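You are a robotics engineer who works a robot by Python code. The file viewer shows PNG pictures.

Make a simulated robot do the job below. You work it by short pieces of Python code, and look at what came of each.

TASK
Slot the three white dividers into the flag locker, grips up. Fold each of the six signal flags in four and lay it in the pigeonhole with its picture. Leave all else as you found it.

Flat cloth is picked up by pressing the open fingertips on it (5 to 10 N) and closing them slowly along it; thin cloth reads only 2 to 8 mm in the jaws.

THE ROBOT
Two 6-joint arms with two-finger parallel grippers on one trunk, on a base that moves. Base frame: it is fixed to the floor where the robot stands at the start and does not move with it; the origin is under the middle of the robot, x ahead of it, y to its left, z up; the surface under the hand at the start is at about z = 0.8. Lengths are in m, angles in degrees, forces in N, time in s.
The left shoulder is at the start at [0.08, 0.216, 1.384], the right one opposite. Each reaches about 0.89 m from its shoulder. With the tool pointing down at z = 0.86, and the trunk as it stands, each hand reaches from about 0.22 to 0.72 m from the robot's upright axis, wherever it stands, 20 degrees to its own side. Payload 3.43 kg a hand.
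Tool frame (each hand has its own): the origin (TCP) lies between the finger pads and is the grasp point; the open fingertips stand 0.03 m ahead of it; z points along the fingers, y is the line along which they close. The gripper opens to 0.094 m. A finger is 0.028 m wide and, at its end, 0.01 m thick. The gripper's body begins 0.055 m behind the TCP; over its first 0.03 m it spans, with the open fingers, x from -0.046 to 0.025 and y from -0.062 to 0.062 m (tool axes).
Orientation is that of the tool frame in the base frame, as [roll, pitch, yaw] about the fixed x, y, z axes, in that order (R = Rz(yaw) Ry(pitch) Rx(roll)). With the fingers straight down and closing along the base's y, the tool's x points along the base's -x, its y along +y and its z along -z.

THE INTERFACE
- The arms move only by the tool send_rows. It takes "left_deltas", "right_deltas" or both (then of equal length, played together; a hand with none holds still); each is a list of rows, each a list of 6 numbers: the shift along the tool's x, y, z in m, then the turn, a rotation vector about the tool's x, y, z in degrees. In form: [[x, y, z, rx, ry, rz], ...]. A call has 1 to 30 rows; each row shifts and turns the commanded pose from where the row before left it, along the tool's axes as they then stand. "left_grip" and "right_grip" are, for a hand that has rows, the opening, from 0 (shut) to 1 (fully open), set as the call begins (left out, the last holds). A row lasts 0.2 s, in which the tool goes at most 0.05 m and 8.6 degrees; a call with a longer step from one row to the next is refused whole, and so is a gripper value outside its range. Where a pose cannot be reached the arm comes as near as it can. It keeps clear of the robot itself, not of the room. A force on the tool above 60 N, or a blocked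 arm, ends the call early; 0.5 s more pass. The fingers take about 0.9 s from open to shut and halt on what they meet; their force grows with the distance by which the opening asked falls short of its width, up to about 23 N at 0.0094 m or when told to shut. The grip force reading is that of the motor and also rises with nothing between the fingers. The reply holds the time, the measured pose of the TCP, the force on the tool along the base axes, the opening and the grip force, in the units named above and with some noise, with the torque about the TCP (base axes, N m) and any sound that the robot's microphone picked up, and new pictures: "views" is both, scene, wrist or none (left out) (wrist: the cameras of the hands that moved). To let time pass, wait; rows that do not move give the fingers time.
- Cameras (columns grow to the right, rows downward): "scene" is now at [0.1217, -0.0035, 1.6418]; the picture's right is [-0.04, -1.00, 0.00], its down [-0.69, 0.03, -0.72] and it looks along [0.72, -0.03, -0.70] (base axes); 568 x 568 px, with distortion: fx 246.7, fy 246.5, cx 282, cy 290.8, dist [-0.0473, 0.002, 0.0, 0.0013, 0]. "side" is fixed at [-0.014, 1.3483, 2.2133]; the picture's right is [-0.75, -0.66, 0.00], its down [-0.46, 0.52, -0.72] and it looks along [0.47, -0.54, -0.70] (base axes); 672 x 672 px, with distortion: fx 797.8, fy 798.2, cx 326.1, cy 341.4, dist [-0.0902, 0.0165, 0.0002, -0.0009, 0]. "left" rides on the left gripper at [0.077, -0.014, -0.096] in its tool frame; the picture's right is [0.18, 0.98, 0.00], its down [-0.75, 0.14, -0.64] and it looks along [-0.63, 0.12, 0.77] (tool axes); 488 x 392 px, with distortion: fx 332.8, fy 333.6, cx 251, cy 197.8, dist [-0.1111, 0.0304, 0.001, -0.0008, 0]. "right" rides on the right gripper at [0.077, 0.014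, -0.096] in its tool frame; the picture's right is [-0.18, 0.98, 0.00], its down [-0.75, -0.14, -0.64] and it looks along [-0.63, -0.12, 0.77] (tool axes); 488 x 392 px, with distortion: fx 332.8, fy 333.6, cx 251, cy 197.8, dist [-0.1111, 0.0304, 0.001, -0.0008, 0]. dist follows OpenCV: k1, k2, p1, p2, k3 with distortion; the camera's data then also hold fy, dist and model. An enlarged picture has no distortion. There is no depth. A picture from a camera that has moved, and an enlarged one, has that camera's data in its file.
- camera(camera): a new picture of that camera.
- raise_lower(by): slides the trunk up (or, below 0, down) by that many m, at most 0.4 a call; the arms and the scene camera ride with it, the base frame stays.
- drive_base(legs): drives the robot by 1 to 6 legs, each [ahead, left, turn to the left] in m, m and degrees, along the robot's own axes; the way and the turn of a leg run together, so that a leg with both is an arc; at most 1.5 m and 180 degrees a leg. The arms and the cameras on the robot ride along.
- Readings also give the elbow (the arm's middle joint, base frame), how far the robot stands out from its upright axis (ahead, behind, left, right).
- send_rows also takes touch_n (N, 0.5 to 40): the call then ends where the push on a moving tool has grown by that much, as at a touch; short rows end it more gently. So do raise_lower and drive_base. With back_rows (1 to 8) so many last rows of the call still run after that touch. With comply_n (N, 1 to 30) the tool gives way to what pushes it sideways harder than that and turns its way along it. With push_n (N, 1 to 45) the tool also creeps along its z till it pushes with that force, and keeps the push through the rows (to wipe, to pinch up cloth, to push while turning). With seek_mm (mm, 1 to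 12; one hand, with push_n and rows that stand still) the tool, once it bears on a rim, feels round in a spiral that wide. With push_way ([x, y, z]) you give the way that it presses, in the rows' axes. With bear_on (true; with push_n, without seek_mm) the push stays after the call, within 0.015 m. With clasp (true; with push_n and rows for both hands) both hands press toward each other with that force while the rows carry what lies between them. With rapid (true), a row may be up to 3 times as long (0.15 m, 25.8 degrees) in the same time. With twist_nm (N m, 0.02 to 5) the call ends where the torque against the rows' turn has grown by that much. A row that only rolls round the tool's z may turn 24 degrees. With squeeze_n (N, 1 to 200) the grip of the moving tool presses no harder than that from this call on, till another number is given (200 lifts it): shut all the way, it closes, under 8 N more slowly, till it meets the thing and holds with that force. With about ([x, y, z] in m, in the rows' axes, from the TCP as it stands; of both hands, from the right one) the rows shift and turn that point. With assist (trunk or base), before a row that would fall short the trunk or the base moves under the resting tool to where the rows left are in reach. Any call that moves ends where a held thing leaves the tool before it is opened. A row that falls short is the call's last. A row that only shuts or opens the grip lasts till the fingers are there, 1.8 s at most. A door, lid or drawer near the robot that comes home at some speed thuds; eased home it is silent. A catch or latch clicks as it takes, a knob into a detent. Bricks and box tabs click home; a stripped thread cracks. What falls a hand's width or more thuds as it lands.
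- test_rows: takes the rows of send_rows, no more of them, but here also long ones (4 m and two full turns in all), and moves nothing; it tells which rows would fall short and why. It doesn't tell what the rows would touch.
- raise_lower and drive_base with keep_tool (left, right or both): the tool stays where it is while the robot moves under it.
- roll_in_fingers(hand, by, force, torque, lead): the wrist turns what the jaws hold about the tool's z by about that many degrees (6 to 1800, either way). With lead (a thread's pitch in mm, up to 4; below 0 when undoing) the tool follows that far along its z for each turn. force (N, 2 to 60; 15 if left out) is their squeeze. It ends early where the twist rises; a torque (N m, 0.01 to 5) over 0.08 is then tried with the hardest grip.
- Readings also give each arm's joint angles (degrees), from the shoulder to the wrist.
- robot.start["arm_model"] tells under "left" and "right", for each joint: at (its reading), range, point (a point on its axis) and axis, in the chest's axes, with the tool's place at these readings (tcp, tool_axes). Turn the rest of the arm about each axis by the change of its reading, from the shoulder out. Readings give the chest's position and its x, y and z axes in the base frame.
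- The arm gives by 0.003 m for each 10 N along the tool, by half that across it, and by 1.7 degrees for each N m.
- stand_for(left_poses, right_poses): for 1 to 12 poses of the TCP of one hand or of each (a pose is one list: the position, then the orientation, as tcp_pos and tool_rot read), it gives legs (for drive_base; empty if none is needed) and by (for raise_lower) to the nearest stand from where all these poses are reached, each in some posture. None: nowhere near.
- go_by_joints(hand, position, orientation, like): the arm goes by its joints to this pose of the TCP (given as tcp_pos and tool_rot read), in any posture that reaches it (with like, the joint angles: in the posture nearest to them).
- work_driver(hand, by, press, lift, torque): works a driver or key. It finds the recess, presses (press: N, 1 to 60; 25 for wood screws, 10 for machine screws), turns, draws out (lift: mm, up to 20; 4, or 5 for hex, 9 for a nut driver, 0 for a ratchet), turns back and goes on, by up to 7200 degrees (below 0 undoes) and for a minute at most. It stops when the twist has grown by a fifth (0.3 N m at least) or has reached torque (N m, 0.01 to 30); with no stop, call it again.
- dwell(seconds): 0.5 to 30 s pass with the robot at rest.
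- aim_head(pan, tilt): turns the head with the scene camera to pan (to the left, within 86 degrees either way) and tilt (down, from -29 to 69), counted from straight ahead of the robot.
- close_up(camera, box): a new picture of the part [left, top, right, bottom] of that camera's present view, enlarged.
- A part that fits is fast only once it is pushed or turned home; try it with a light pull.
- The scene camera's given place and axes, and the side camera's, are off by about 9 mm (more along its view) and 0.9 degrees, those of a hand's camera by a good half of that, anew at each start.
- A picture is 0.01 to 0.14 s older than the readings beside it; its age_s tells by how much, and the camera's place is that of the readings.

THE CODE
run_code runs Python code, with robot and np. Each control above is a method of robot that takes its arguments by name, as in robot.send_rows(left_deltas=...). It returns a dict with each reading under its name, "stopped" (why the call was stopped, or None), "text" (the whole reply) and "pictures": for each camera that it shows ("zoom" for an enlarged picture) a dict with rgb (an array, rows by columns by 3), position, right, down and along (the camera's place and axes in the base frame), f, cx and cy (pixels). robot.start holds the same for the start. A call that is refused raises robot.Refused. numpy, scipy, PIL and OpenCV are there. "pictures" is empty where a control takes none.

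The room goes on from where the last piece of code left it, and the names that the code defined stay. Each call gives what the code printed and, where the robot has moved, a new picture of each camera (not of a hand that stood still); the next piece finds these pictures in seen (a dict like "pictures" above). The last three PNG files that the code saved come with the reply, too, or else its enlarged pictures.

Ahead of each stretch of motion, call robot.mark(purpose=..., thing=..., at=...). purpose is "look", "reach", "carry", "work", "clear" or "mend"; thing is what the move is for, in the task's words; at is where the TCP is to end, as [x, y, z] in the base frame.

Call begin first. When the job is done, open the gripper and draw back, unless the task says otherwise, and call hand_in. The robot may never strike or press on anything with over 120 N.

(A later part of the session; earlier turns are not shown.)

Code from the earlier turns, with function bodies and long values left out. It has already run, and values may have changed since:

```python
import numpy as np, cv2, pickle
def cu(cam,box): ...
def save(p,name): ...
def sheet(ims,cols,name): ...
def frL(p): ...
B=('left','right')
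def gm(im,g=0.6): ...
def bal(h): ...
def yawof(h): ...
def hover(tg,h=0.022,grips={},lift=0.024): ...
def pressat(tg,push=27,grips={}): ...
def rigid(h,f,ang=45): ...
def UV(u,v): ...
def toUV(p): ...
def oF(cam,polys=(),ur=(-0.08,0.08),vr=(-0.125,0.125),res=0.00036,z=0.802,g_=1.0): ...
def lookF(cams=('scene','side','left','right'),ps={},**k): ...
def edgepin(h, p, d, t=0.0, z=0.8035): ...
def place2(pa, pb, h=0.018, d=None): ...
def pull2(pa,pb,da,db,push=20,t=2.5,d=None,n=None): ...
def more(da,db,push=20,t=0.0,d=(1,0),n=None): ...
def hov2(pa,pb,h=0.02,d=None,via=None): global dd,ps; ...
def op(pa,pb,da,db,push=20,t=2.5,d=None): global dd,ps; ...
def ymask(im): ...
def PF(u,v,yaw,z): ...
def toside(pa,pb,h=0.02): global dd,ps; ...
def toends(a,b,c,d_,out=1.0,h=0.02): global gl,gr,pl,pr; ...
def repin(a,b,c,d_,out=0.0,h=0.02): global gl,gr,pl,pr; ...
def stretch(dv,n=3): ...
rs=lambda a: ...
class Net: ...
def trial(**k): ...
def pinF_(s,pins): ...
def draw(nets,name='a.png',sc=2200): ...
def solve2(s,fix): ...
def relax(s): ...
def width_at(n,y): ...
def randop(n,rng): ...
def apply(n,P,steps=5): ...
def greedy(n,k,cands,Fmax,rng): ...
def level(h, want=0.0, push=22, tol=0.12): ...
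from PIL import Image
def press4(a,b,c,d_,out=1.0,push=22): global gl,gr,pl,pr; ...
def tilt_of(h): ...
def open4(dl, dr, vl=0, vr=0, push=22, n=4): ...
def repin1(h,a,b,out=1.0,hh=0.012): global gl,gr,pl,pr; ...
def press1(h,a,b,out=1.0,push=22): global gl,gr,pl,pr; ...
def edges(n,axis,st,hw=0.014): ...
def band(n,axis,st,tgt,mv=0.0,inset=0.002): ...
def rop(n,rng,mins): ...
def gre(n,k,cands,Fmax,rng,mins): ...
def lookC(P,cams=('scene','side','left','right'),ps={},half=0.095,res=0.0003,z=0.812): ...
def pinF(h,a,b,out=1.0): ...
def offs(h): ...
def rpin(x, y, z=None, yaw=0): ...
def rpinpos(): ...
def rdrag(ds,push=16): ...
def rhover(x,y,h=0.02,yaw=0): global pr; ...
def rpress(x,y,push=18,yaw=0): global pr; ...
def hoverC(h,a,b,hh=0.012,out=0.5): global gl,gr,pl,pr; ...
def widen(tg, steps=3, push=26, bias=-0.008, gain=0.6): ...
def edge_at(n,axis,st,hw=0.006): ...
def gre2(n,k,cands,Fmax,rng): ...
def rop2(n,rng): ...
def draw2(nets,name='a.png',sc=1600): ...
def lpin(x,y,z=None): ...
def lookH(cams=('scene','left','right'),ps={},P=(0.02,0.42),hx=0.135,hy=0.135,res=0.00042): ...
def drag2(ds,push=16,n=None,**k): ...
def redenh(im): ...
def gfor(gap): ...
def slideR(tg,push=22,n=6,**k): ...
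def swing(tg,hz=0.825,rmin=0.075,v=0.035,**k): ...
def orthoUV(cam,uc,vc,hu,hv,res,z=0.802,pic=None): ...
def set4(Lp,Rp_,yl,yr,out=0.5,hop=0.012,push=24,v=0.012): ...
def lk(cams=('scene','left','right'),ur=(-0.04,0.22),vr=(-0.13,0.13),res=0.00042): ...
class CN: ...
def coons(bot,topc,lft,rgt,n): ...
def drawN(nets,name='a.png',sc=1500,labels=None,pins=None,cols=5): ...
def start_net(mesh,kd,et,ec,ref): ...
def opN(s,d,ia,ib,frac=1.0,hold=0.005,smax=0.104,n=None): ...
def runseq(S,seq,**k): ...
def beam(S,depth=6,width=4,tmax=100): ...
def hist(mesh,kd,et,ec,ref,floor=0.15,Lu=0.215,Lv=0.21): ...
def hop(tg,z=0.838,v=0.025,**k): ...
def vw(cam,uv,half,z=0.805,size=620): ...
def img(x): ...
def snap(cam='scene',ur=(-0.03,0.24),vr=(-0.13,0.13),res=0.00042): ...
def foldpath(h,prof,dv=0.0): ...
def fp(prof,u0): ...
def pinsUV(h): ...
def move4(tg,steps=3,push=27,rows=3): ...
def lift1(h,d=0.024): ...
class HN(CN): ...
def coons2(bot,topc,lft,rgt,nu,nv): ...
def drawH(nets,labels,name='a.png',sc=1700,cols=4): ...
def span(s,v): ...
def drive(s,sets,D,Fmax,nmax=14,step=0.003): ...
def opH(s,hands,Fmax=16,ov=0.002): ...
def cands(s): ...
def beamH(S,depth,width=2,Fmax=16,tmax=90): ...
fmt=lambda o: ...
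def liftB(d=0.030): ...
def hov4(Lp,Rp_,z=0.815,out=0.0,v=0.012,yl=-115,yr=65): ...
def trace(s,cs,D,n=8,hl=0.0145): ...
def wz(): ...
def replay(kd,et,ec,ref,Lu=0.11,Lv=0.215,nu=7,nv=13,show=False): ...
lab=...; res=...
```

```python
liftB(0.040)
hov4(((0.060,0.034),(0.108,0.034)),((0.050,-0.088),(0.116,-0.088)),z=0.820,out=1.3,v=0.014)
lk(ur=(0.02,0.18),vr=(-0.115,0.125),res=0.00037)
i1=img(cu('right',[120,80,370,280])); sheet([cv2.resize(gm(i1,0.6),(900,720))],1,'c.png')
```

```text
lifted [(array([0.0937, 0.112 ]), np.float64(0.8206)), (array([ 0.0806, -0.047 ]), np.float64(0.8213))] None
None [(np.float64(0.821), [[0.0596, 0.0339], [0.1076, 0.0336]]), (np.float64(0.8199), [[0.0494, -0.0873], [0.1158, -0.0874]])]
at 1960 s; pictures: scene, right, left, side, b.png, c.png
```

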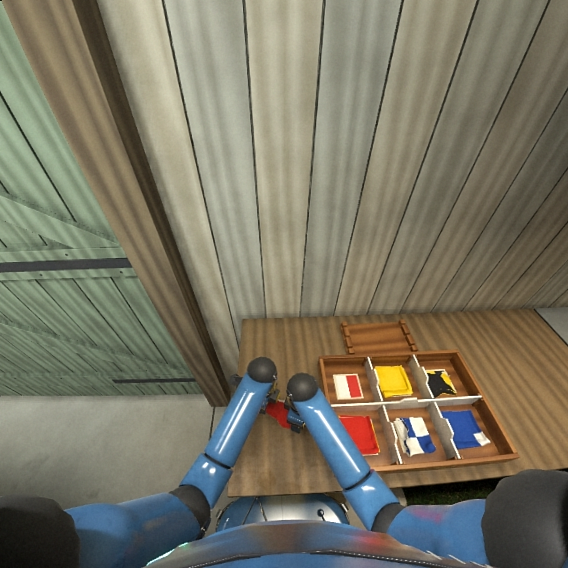

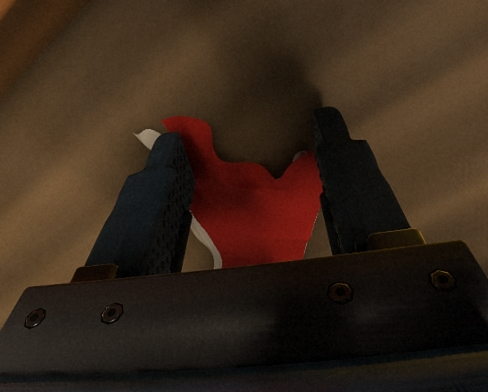

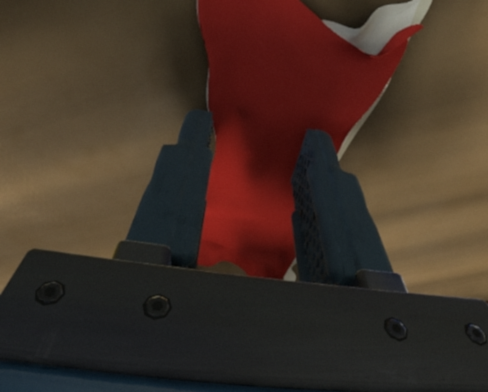

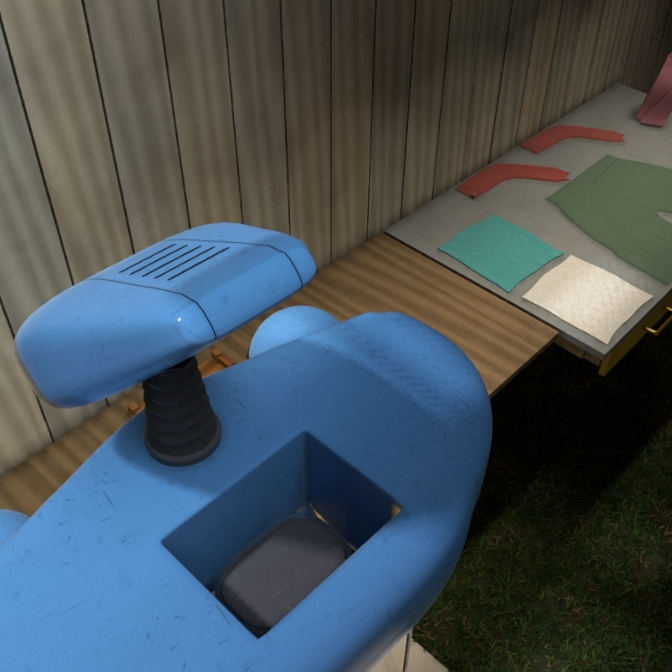

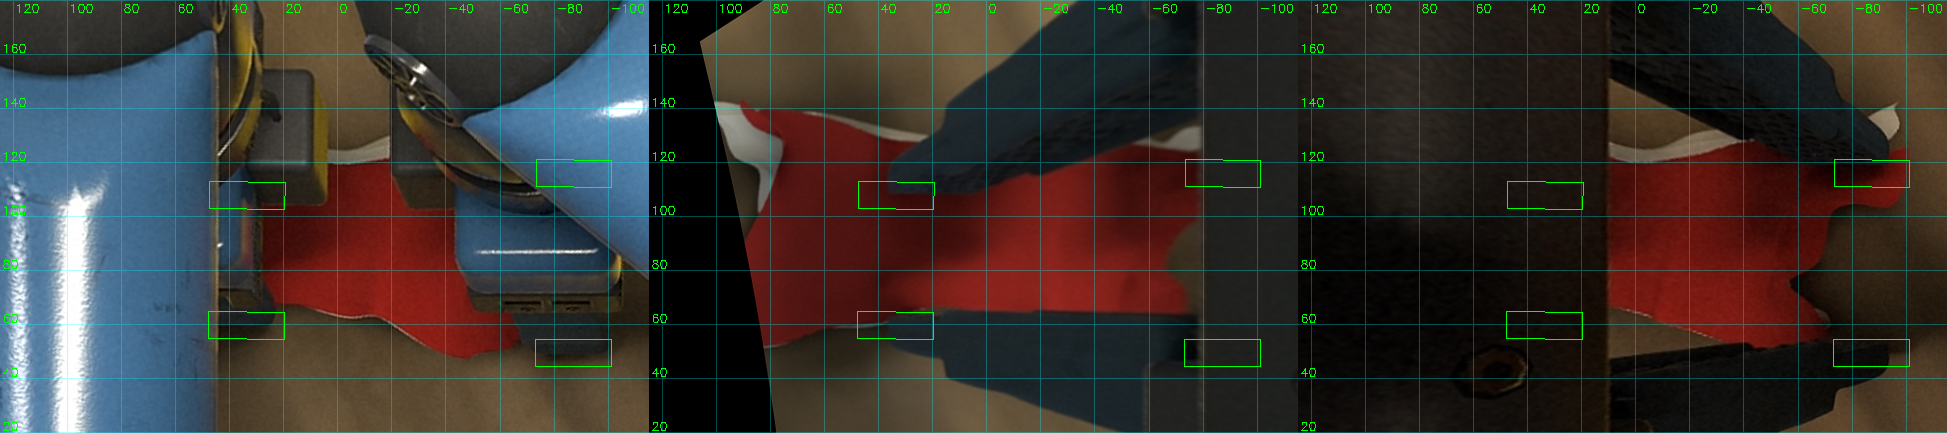

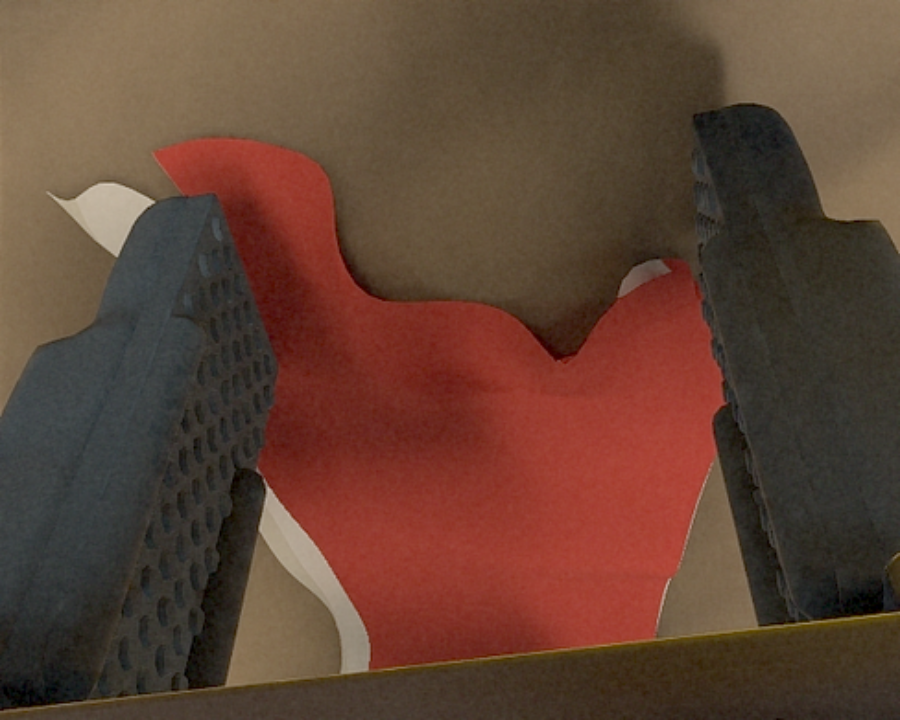

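```python
set4(((0.0715,0.032),(0.1175,0.0255)),((0.059,-0.075),(0.121,-0.089)),-115,65,out=1.2,push=38,hop=0.014,v=0.007)
widen({'left':(0,0,0.002),'right':(0,0,-0.002)},steps=1,push=38,bias=0.0)
move4({'left':((0.062,0.037),(0.1185,0.034)),'right':((0.053,-0.090),(0.129,-0.095))},steps=2,push=38)
widen({'left':(0.006,0,0.002),'right':(0.003,0.003,-0.003)},steps=1,push=38,bias=0.0)
print([np.round(pinsUV(h),4).tolist() for h in B])
lk(ur=(0.02,0.18),vr=(-0.125,0.115),res=0.00037)
```

```text
left gap 0.0365 yaw -123.0
right gap 0.0536 yaw 52.3
None [('left', [1.1, 1.1, -0.8]), ('right', [1.1, -0.2, -0.1])]
left F [ 0.8  7.9 40.7] load share to the far/left finger -0.45 tilt 0.10 tip [0.036  0.4457 0.8011] gap 0.0362
right F [ 0.4 -4.5 36.9] load share to the far/left finger -0.44 tilt -0.00 tip [-0.0149  0.3477  0.8011] gap 0.0532
left F [-1.6  4.4 37.8] off -0.005 tilt -0.00 [0.036  0.4458 0.8011] 0.0362
right F [-1.   0.9 38.2] off 0.003 tilt -0.10 [-0.0149  0.3476  0.801 ] 0.0532
left F [  1.4 -10.2  36.9] load share to the far/left finger -0.62 tilt 0.10 tip [0.0375 0.4499 0.801 ] gap 0.0444
   pins [[0.0673, 0.0343], [0.1216, 0.0314]]
right F [ 4.1 10.5 36.6] load share to the far/left finger -0.07 tilt -0.00 tip [-0.0165  0.3411  0.801 ] gap 0.065
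   pins [[0.054, -0.086], [0.1289, -0.0912]]
left F [  2.2 -10.2  39. ] off -0.019 tilt -0.00 [0.0357 0.453  0.801 ] 0.0488
right F [ 5.3 11.4 37.1] off -0.003 tilt 0.00 [-0.0175  0.3387  0.801 ] 0.0696
[[[0.0622, 0.0366], [0.1209, 0.0333]], [[0.0519, -0.0883], [0.1313, -0.0939]]]
at 1968 s; pictures: scene, right, left, side, b.png
```

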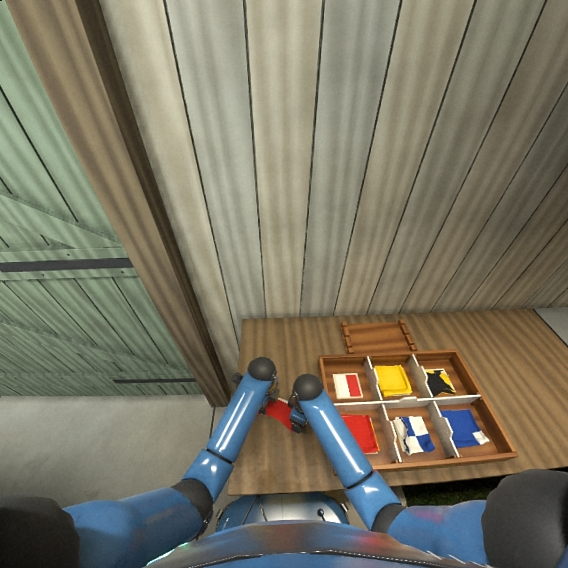

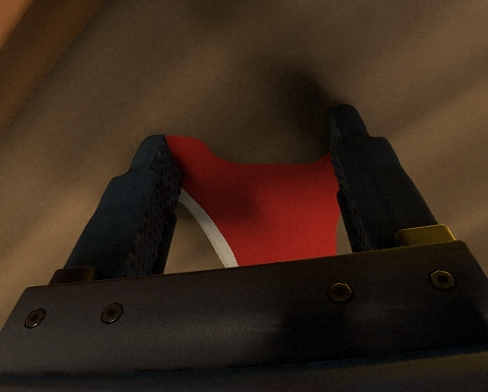

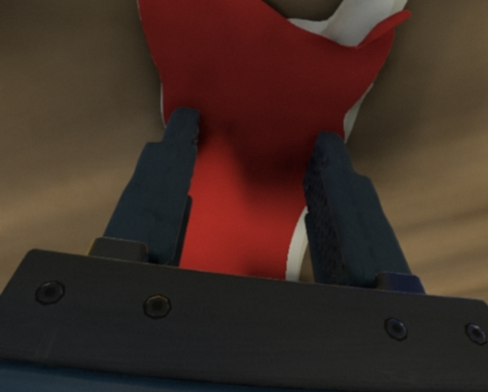

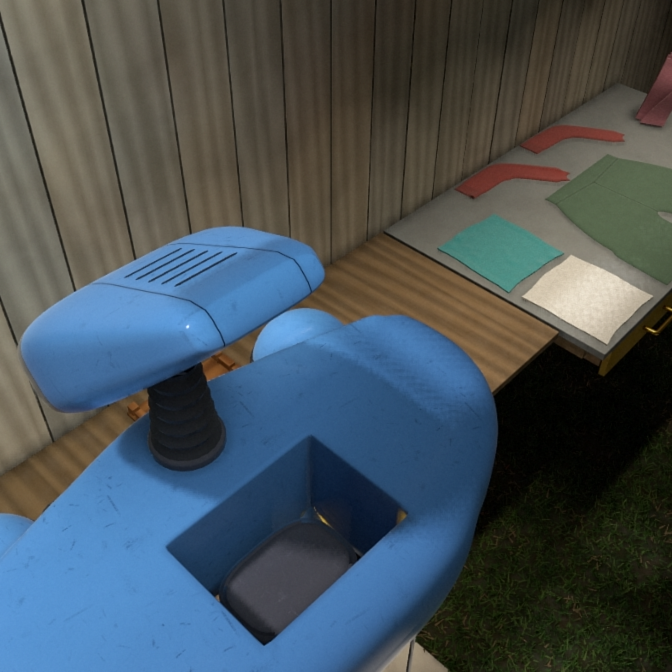

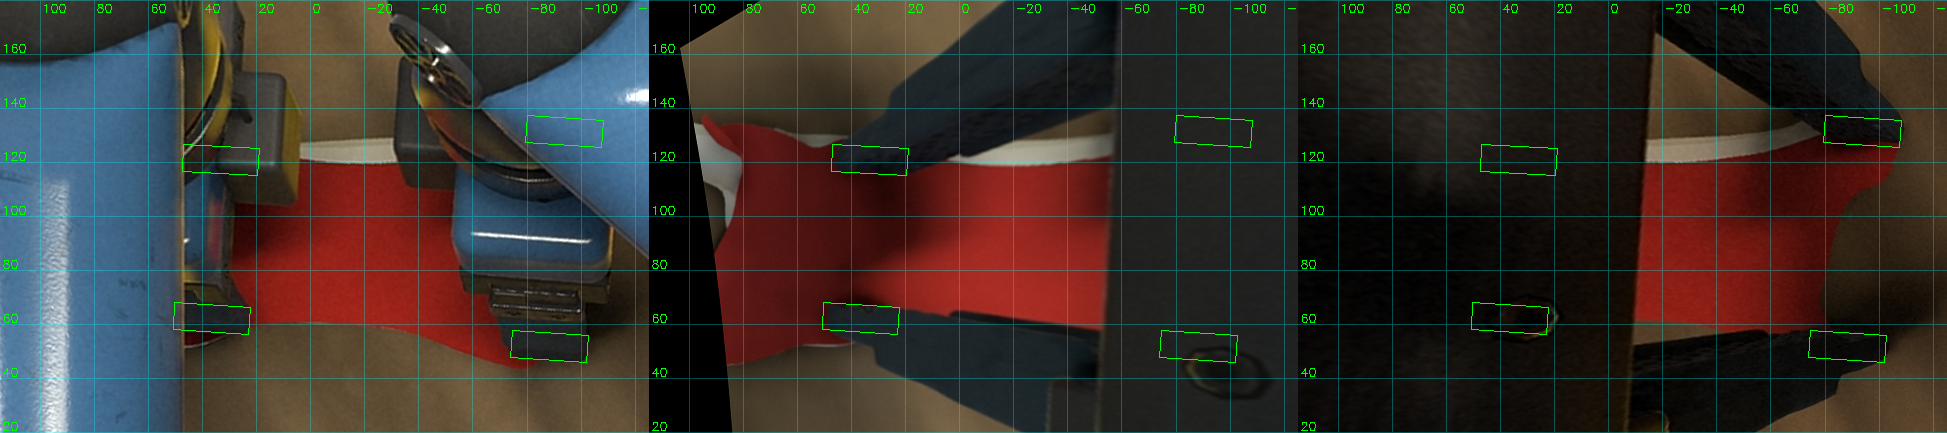

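```python
import inspect
lk(ur=(-0.02,0.2),vr=(-0.14,0.14))
for h in B: bal(h); print(np.round(pinsUV(h),4).tolist())
```

```text
left F [  1.6 -10.3  39. ] load share to the far/left finger -0.65 tilt -0.00 tip [0.0357 0.453  0.801 ] gap 0.0488
[[0.0622, 0.0366], [0.1209, 0.0333]]
right F [ 5.9 11.1 37.1] load share to the far/left finger -0.09 tilt 0.00 tip [-0.0175  0.3387  0.801 ] gap 0.0696
[[0.0519, -0.0883], [0.1313, -0.0939]]
at 1968 s; pictures: none, as the robot has not moved
```

View /workdir/runs/start0/b.png

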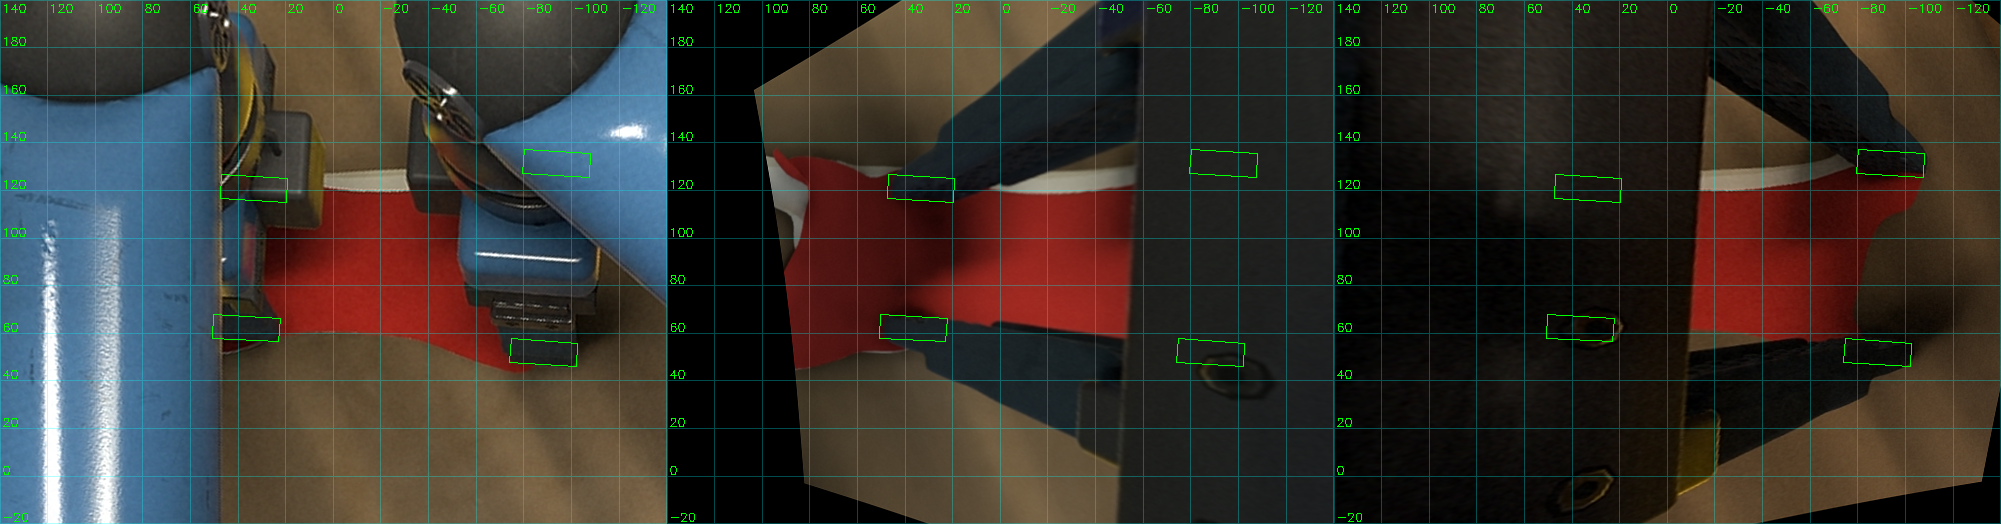

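```python
import os
widen({'left':(0.016,0.0,0.007),'right':(0.010,0.003,-0.007)},steps=4,push=39,bias=0.0)
for h in B: print(np.round(pinsUV(h),4).tolist())
lk(ur=(-0.02,0.2),vr=(-0.14,0.14))
```

```text
left F [ -1.3 -13.2  39.2] off 0.000 tilt -0.10 [0.035  0.4544 0.8009] 0.0516
right F [ 8.  12.  38.8] off -0.013 tilt 0.00 [-0.0179  0.3376  0.8009] 0.072
left F [ -0.6 -15.9  38.4] off -0.005 tilt 0.00 [0.0338 0.4563 0.8009] 0.0548
right F [ 6.6 13.5 37.6] off 0.002 tilt 0.00 [-0.0191  0.3364  0.8009] 0.0752
left F [ -1.1 -14.2  39. ] off -0.004 tilt 0.00 [0.0326 0.4588 0.8009] 0.0588
right F [ 8.  12.8 38. ] off -0.003 tilt 0.10 [-0.0202  0.3351  0.8009] 0.0784
left F [ -1.1 -12.2  37.7] off 0.002 tilt -0.00 [0.0309 0.4619 0.8009] 0.0636
right F [ 7.7 12.7 38. ] off 0.003 tilt -0.10 [-0.0211  0.3343  0.8009] 0.0812
[[0.0467, 0.0431], [0.1201, 0.0389]]
[[0.0447, -0.0937], [0.1357, -0.0996]]
at 1972 s; pictures: scene, right, left, side
```

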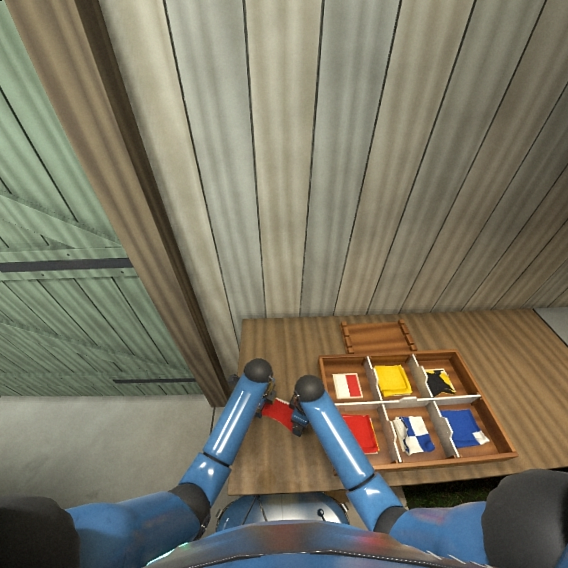

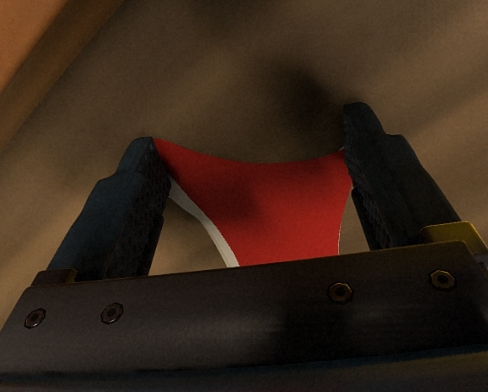

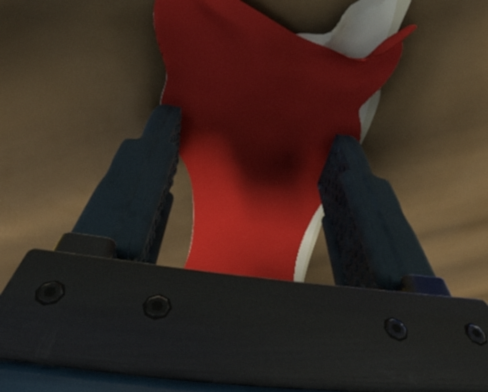

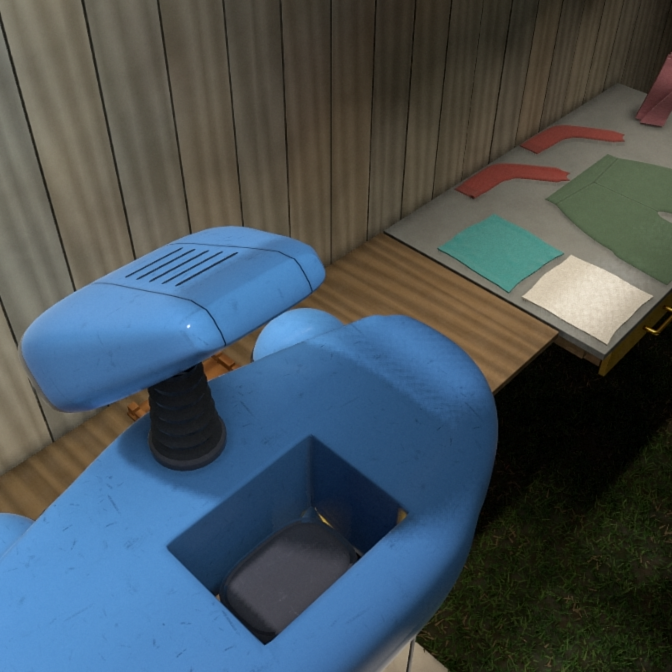

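View /workdir/runs/start0/b.png

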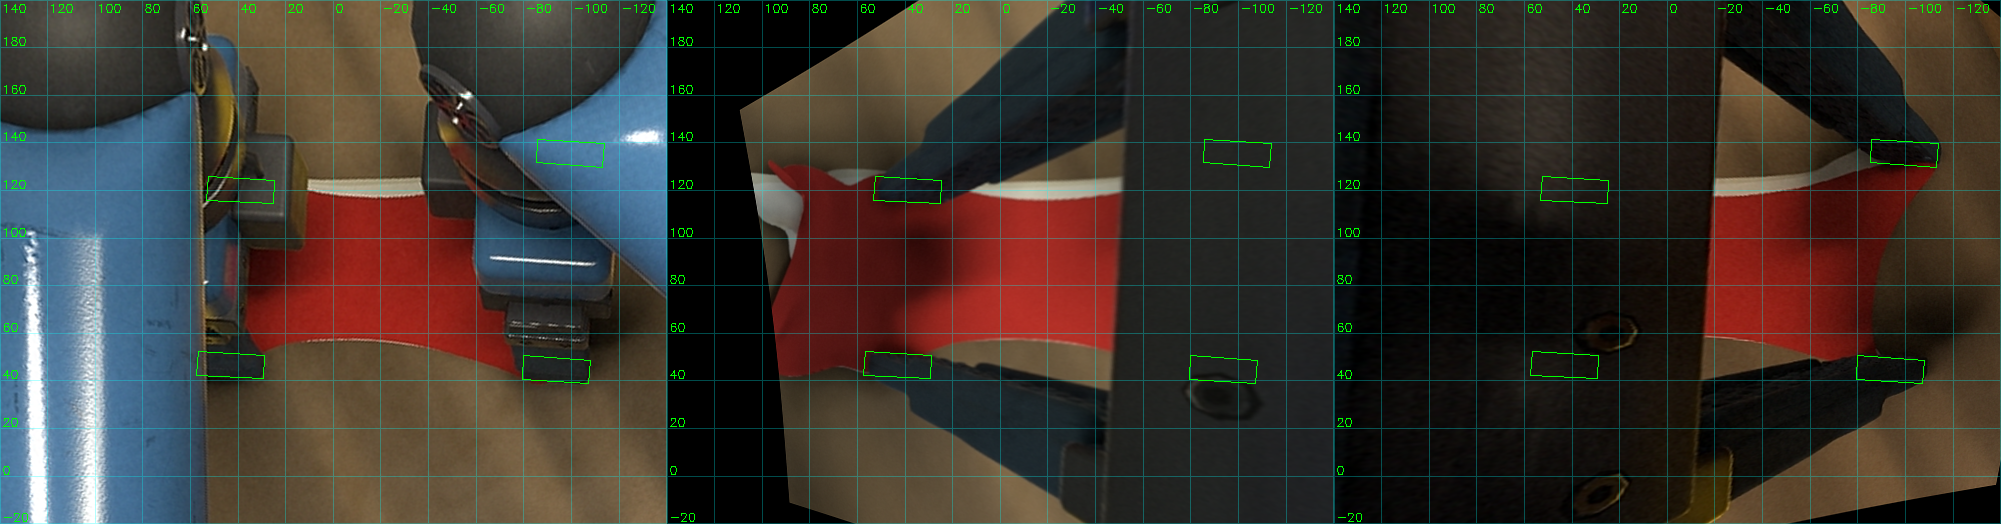

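```python
widen({'left':(0.013,0.0,0.003),'right':(0.009,0.0,-0.003)},steps=3,push=39,bias=0.0)
for h in B: print(np.round(pinsUV(h),4).tolist())
lk(ur=(-0.02,0.2),vr=(-0.14,0.14))
import shutil; shutil.copy('b.png','b1.png')
```

```text
left F [  0.6 -14.4  38.9] off -0.004 tilt -0.00 [0.0306 0.4631 0.8009] 0.0656
right F [10.3 12.2 37.2] off -0.002 tilt 0.00 [-0.0222  0.3339  0.8009] 0.0828
left F [-7.6 -8.7 39. ] off 0.038 tilt 0.60 [0.028  0.466  0.8003] 0.0734
right F [12.9  7.7 38.4] off -0.009 tilt 0.00 [-0.024   0.3334  0.8009] 0.0856
left F [-5.9 -8.9 44.2] off 0.021 tilt 0.60 [0.0263 0.4679 0.8003] 0.0762
right F [10.3 10.7 39.2] off 0.007 tilt 0.00 [-0.0259  0.3329  0.8008] 0.0896
[[0.0337, 0.0474], [0.1197, 0.0415]]
[[0.0367, -0.0969], [0.1361, -0.1029]]
at 1975 s; pictures: scene, right, left, side
```

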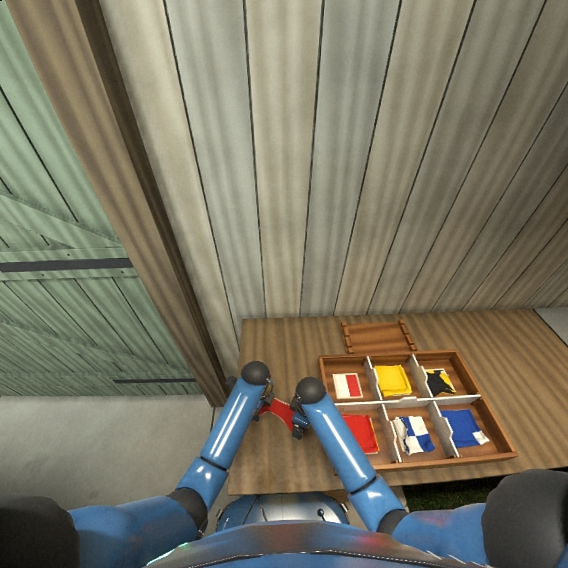

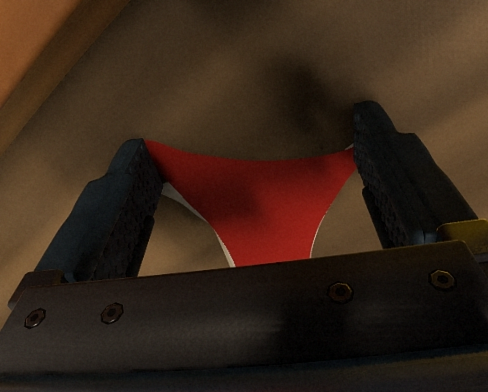

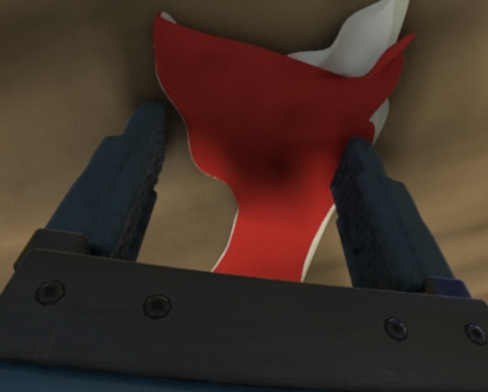

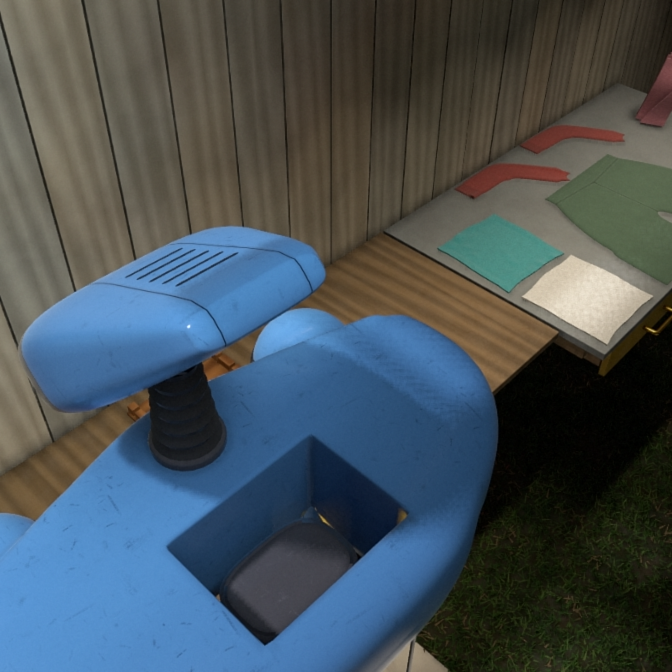

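View /workdir/runs/start0/b.png

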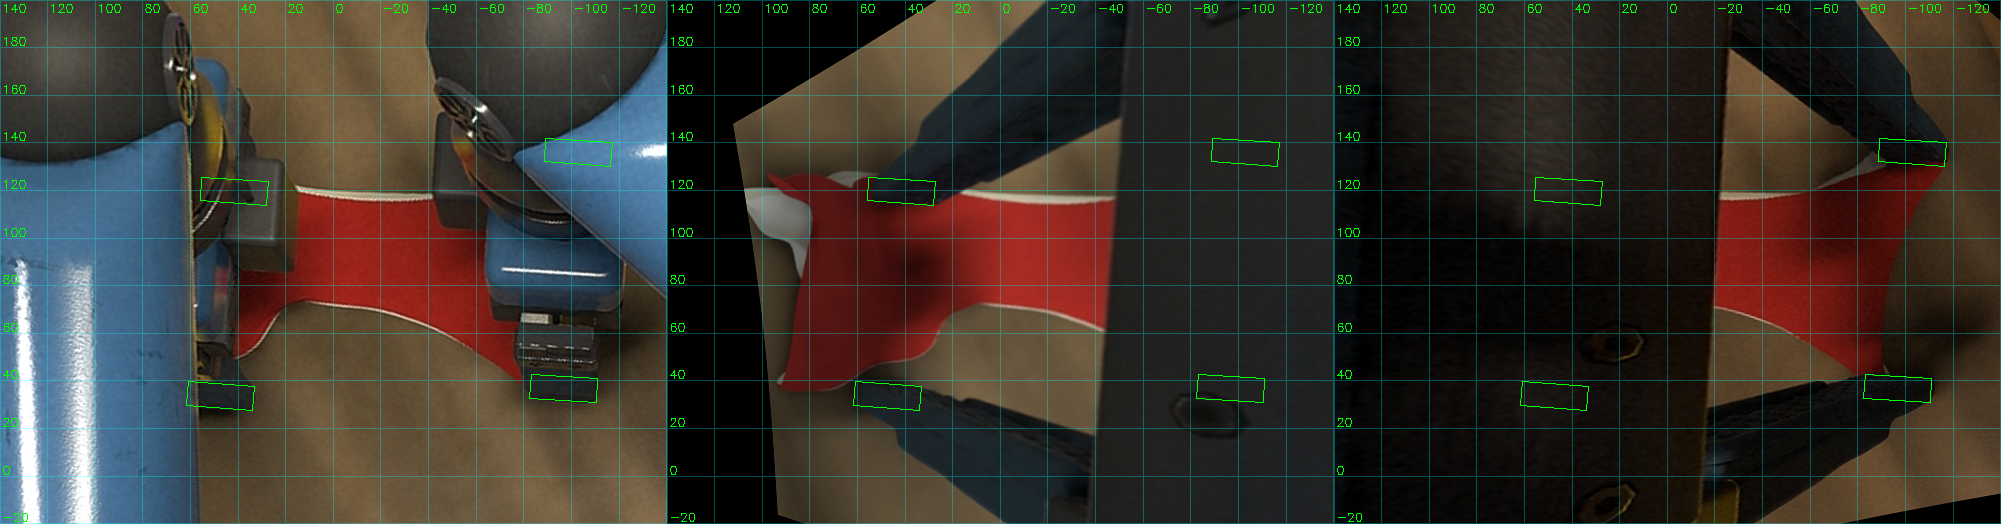

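```python
lift1('left',0.026)
lk(ur=(-0.02,0.2),vr=(-0.14,0.14))
save(cv2.cvtColor(cv2.imread('b.png'),cv2.COLOR_BGR2RGB),'c.png')
```

```text
left lifted [0.0242 0.4761 0.808 ] None
at 1976 s; pictures: scene, left, side
```

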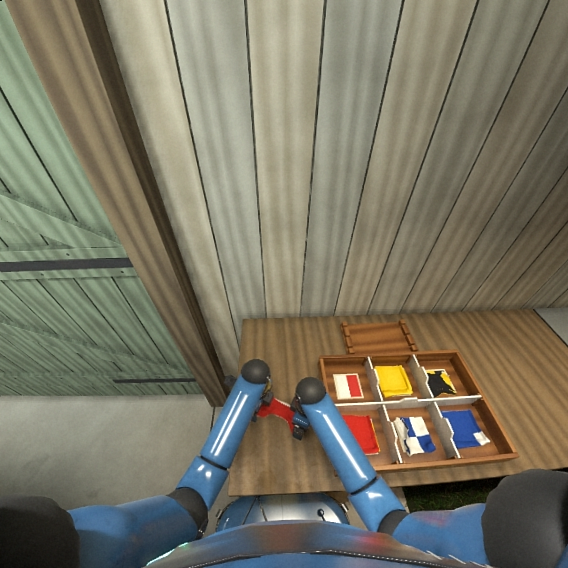

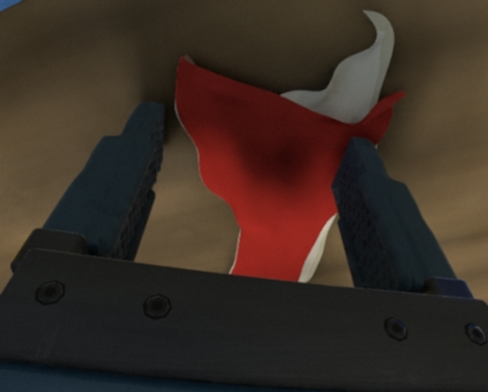

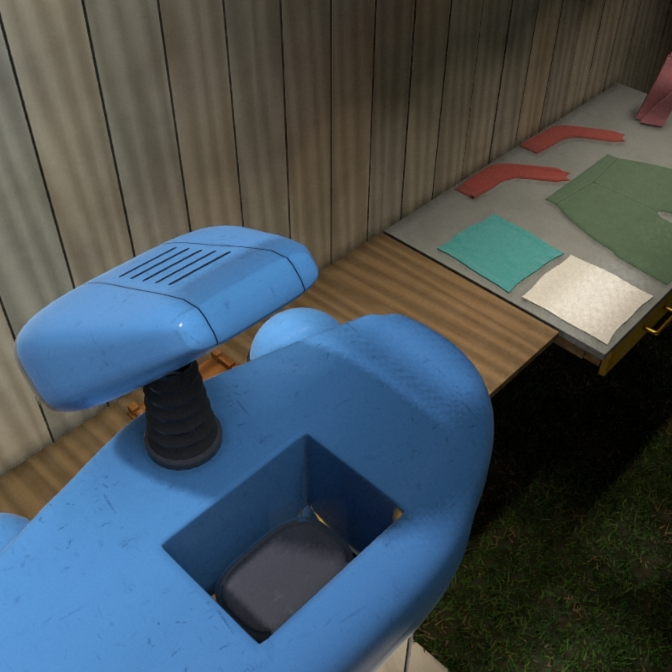

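View /workdir/runs/start0/b.png

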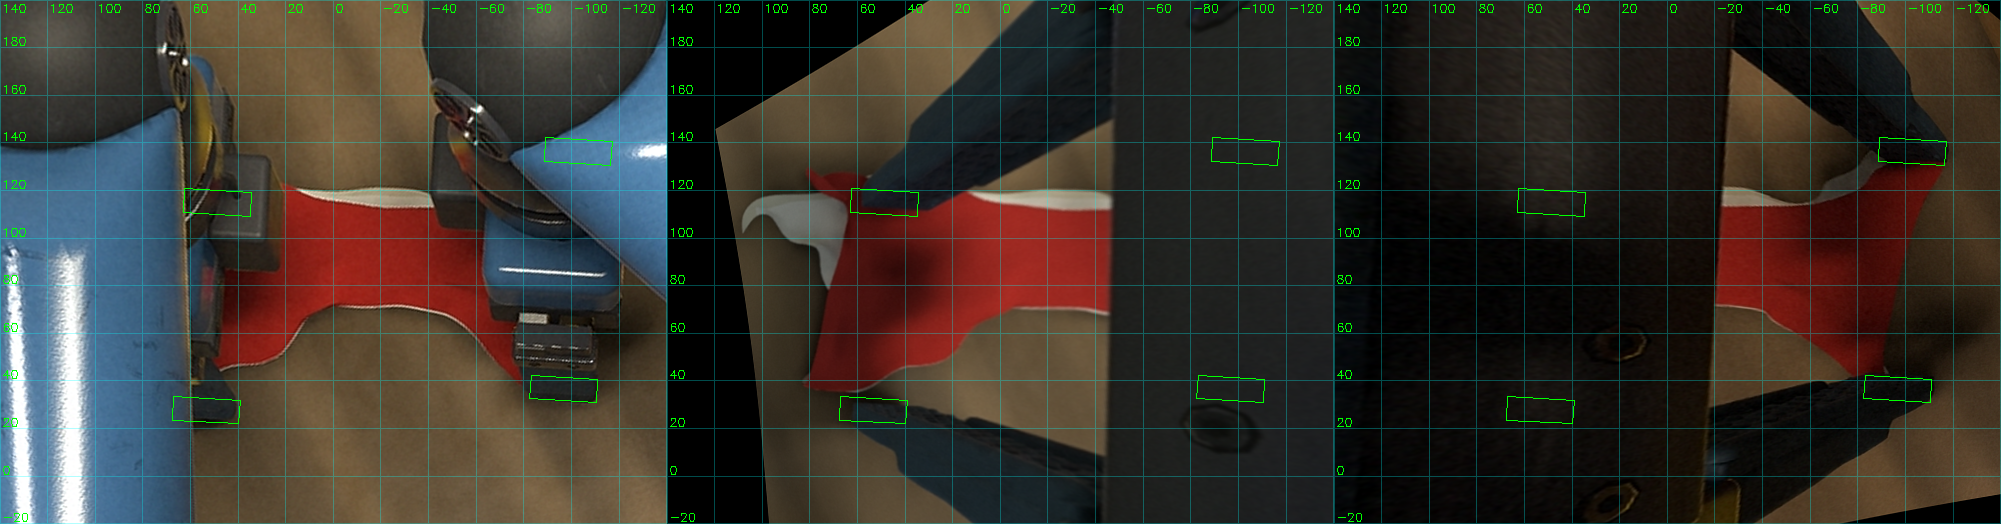

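```python
fs=sorted(os.listdir('pics'))
import json
sc=sorted([(int(f.split('_')[0]),f) for f in fs if f.endswith('_scene.png')])
def hist_sheet(idx,name,cols=8,P=(0.0,0.25,0.85),hw=130,sz=240):
    ims=[]
    for i in idx:
        n,f=sc[i]; im=np.array(Image.open('pics/'+f))[...,:3]; j=json.load(open('pics/'+f.replace('.png','.json')))
        q=frL(P)-np.array(j['position']); d=q@np.array(j['along']); u=j['cx']+j['f']*(q@np.array(j['right']))/d; v=j['cy']+j['f']*(q@np.array(j['down']))/d
        u=int(np.clip(u,hw,568-hw)); v=int(np.clip(v,hw,568-hw))
        c=cv2.resize(im[v-hw:v+hw,u-hw:u+hw],(sz,sz)); cv2.putText(c,str(i),(3,14),0,0.5,(255,255,0),1); ims.append(c)
    sheet(ims,cols,name)
hist_sheet(range(100,885,16),'hs1.png',cols=8,P=(0.0,0.1,0.85),hw=170)
```

```text
at 1976 s; pictures: hs1.png
```

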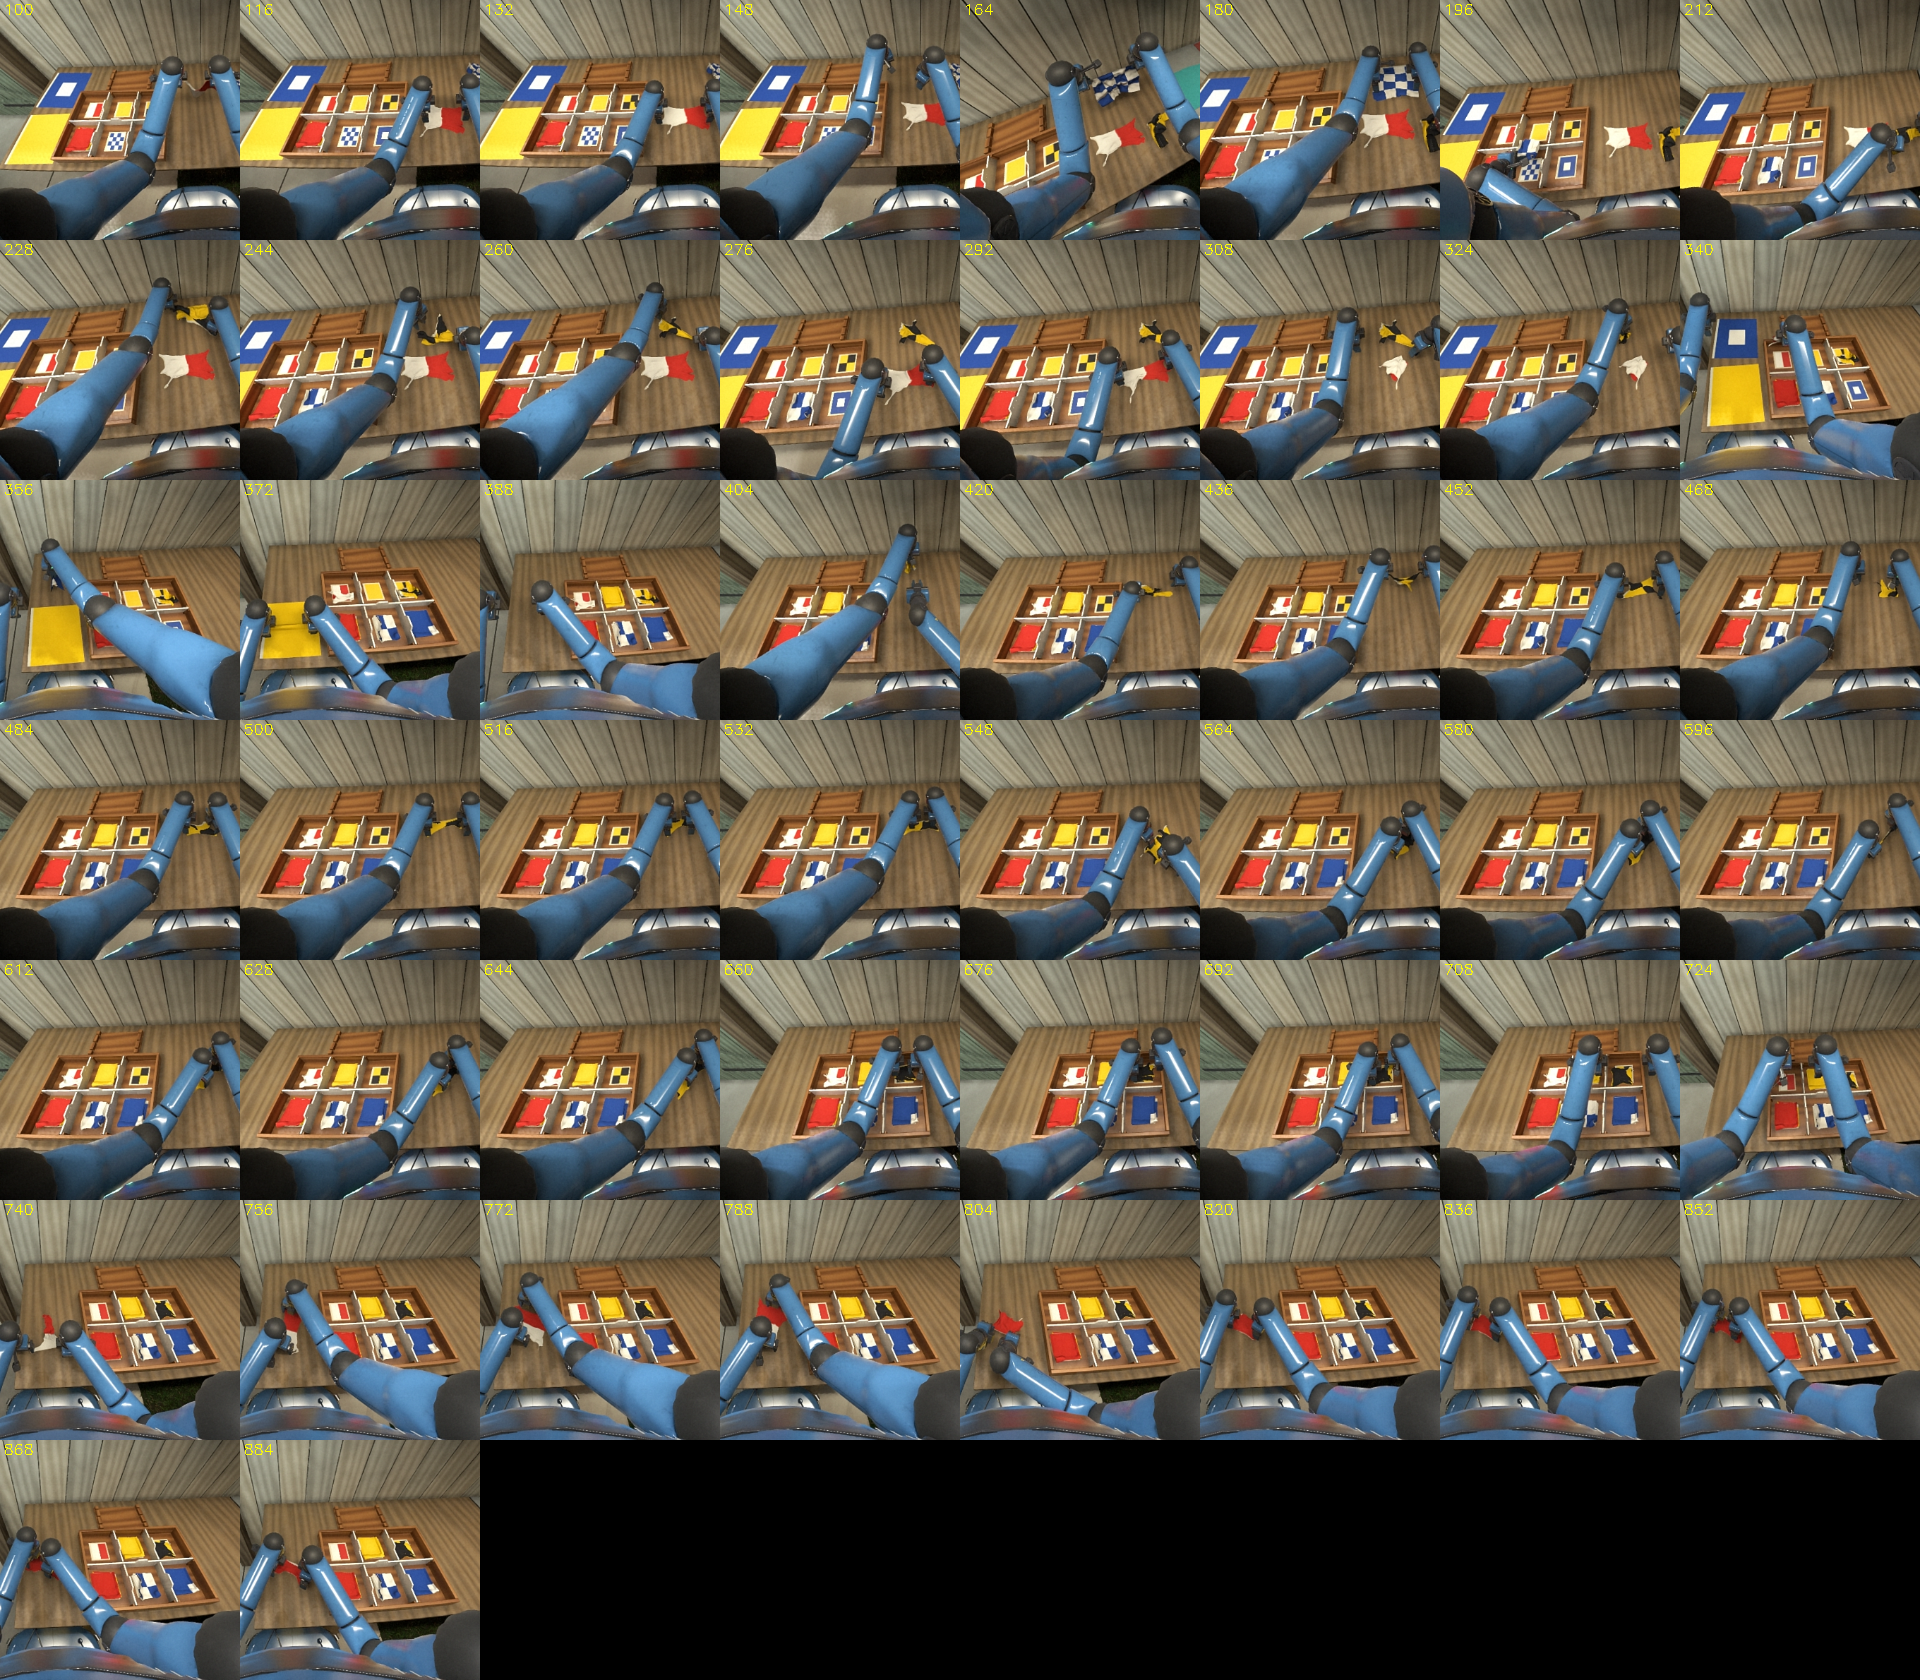

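```python
Lp=((0.0735,0.0115),(0.112,0.009))
hov4(Lp,None,z=0.8115,out=0.0)
lk(ur=(0.0,0.16),vr=(-0.10,0.13),res=0.00035,cams=('scene','left'))
shutil.copy('b.png','v1.png')
```

```text
None [(np.float64(0.8101), [[0.0752, 0.0108], [0.1136, 0.0084]])]
at 1978 s; pictures: scene, left, side, b.png, v1.png
```

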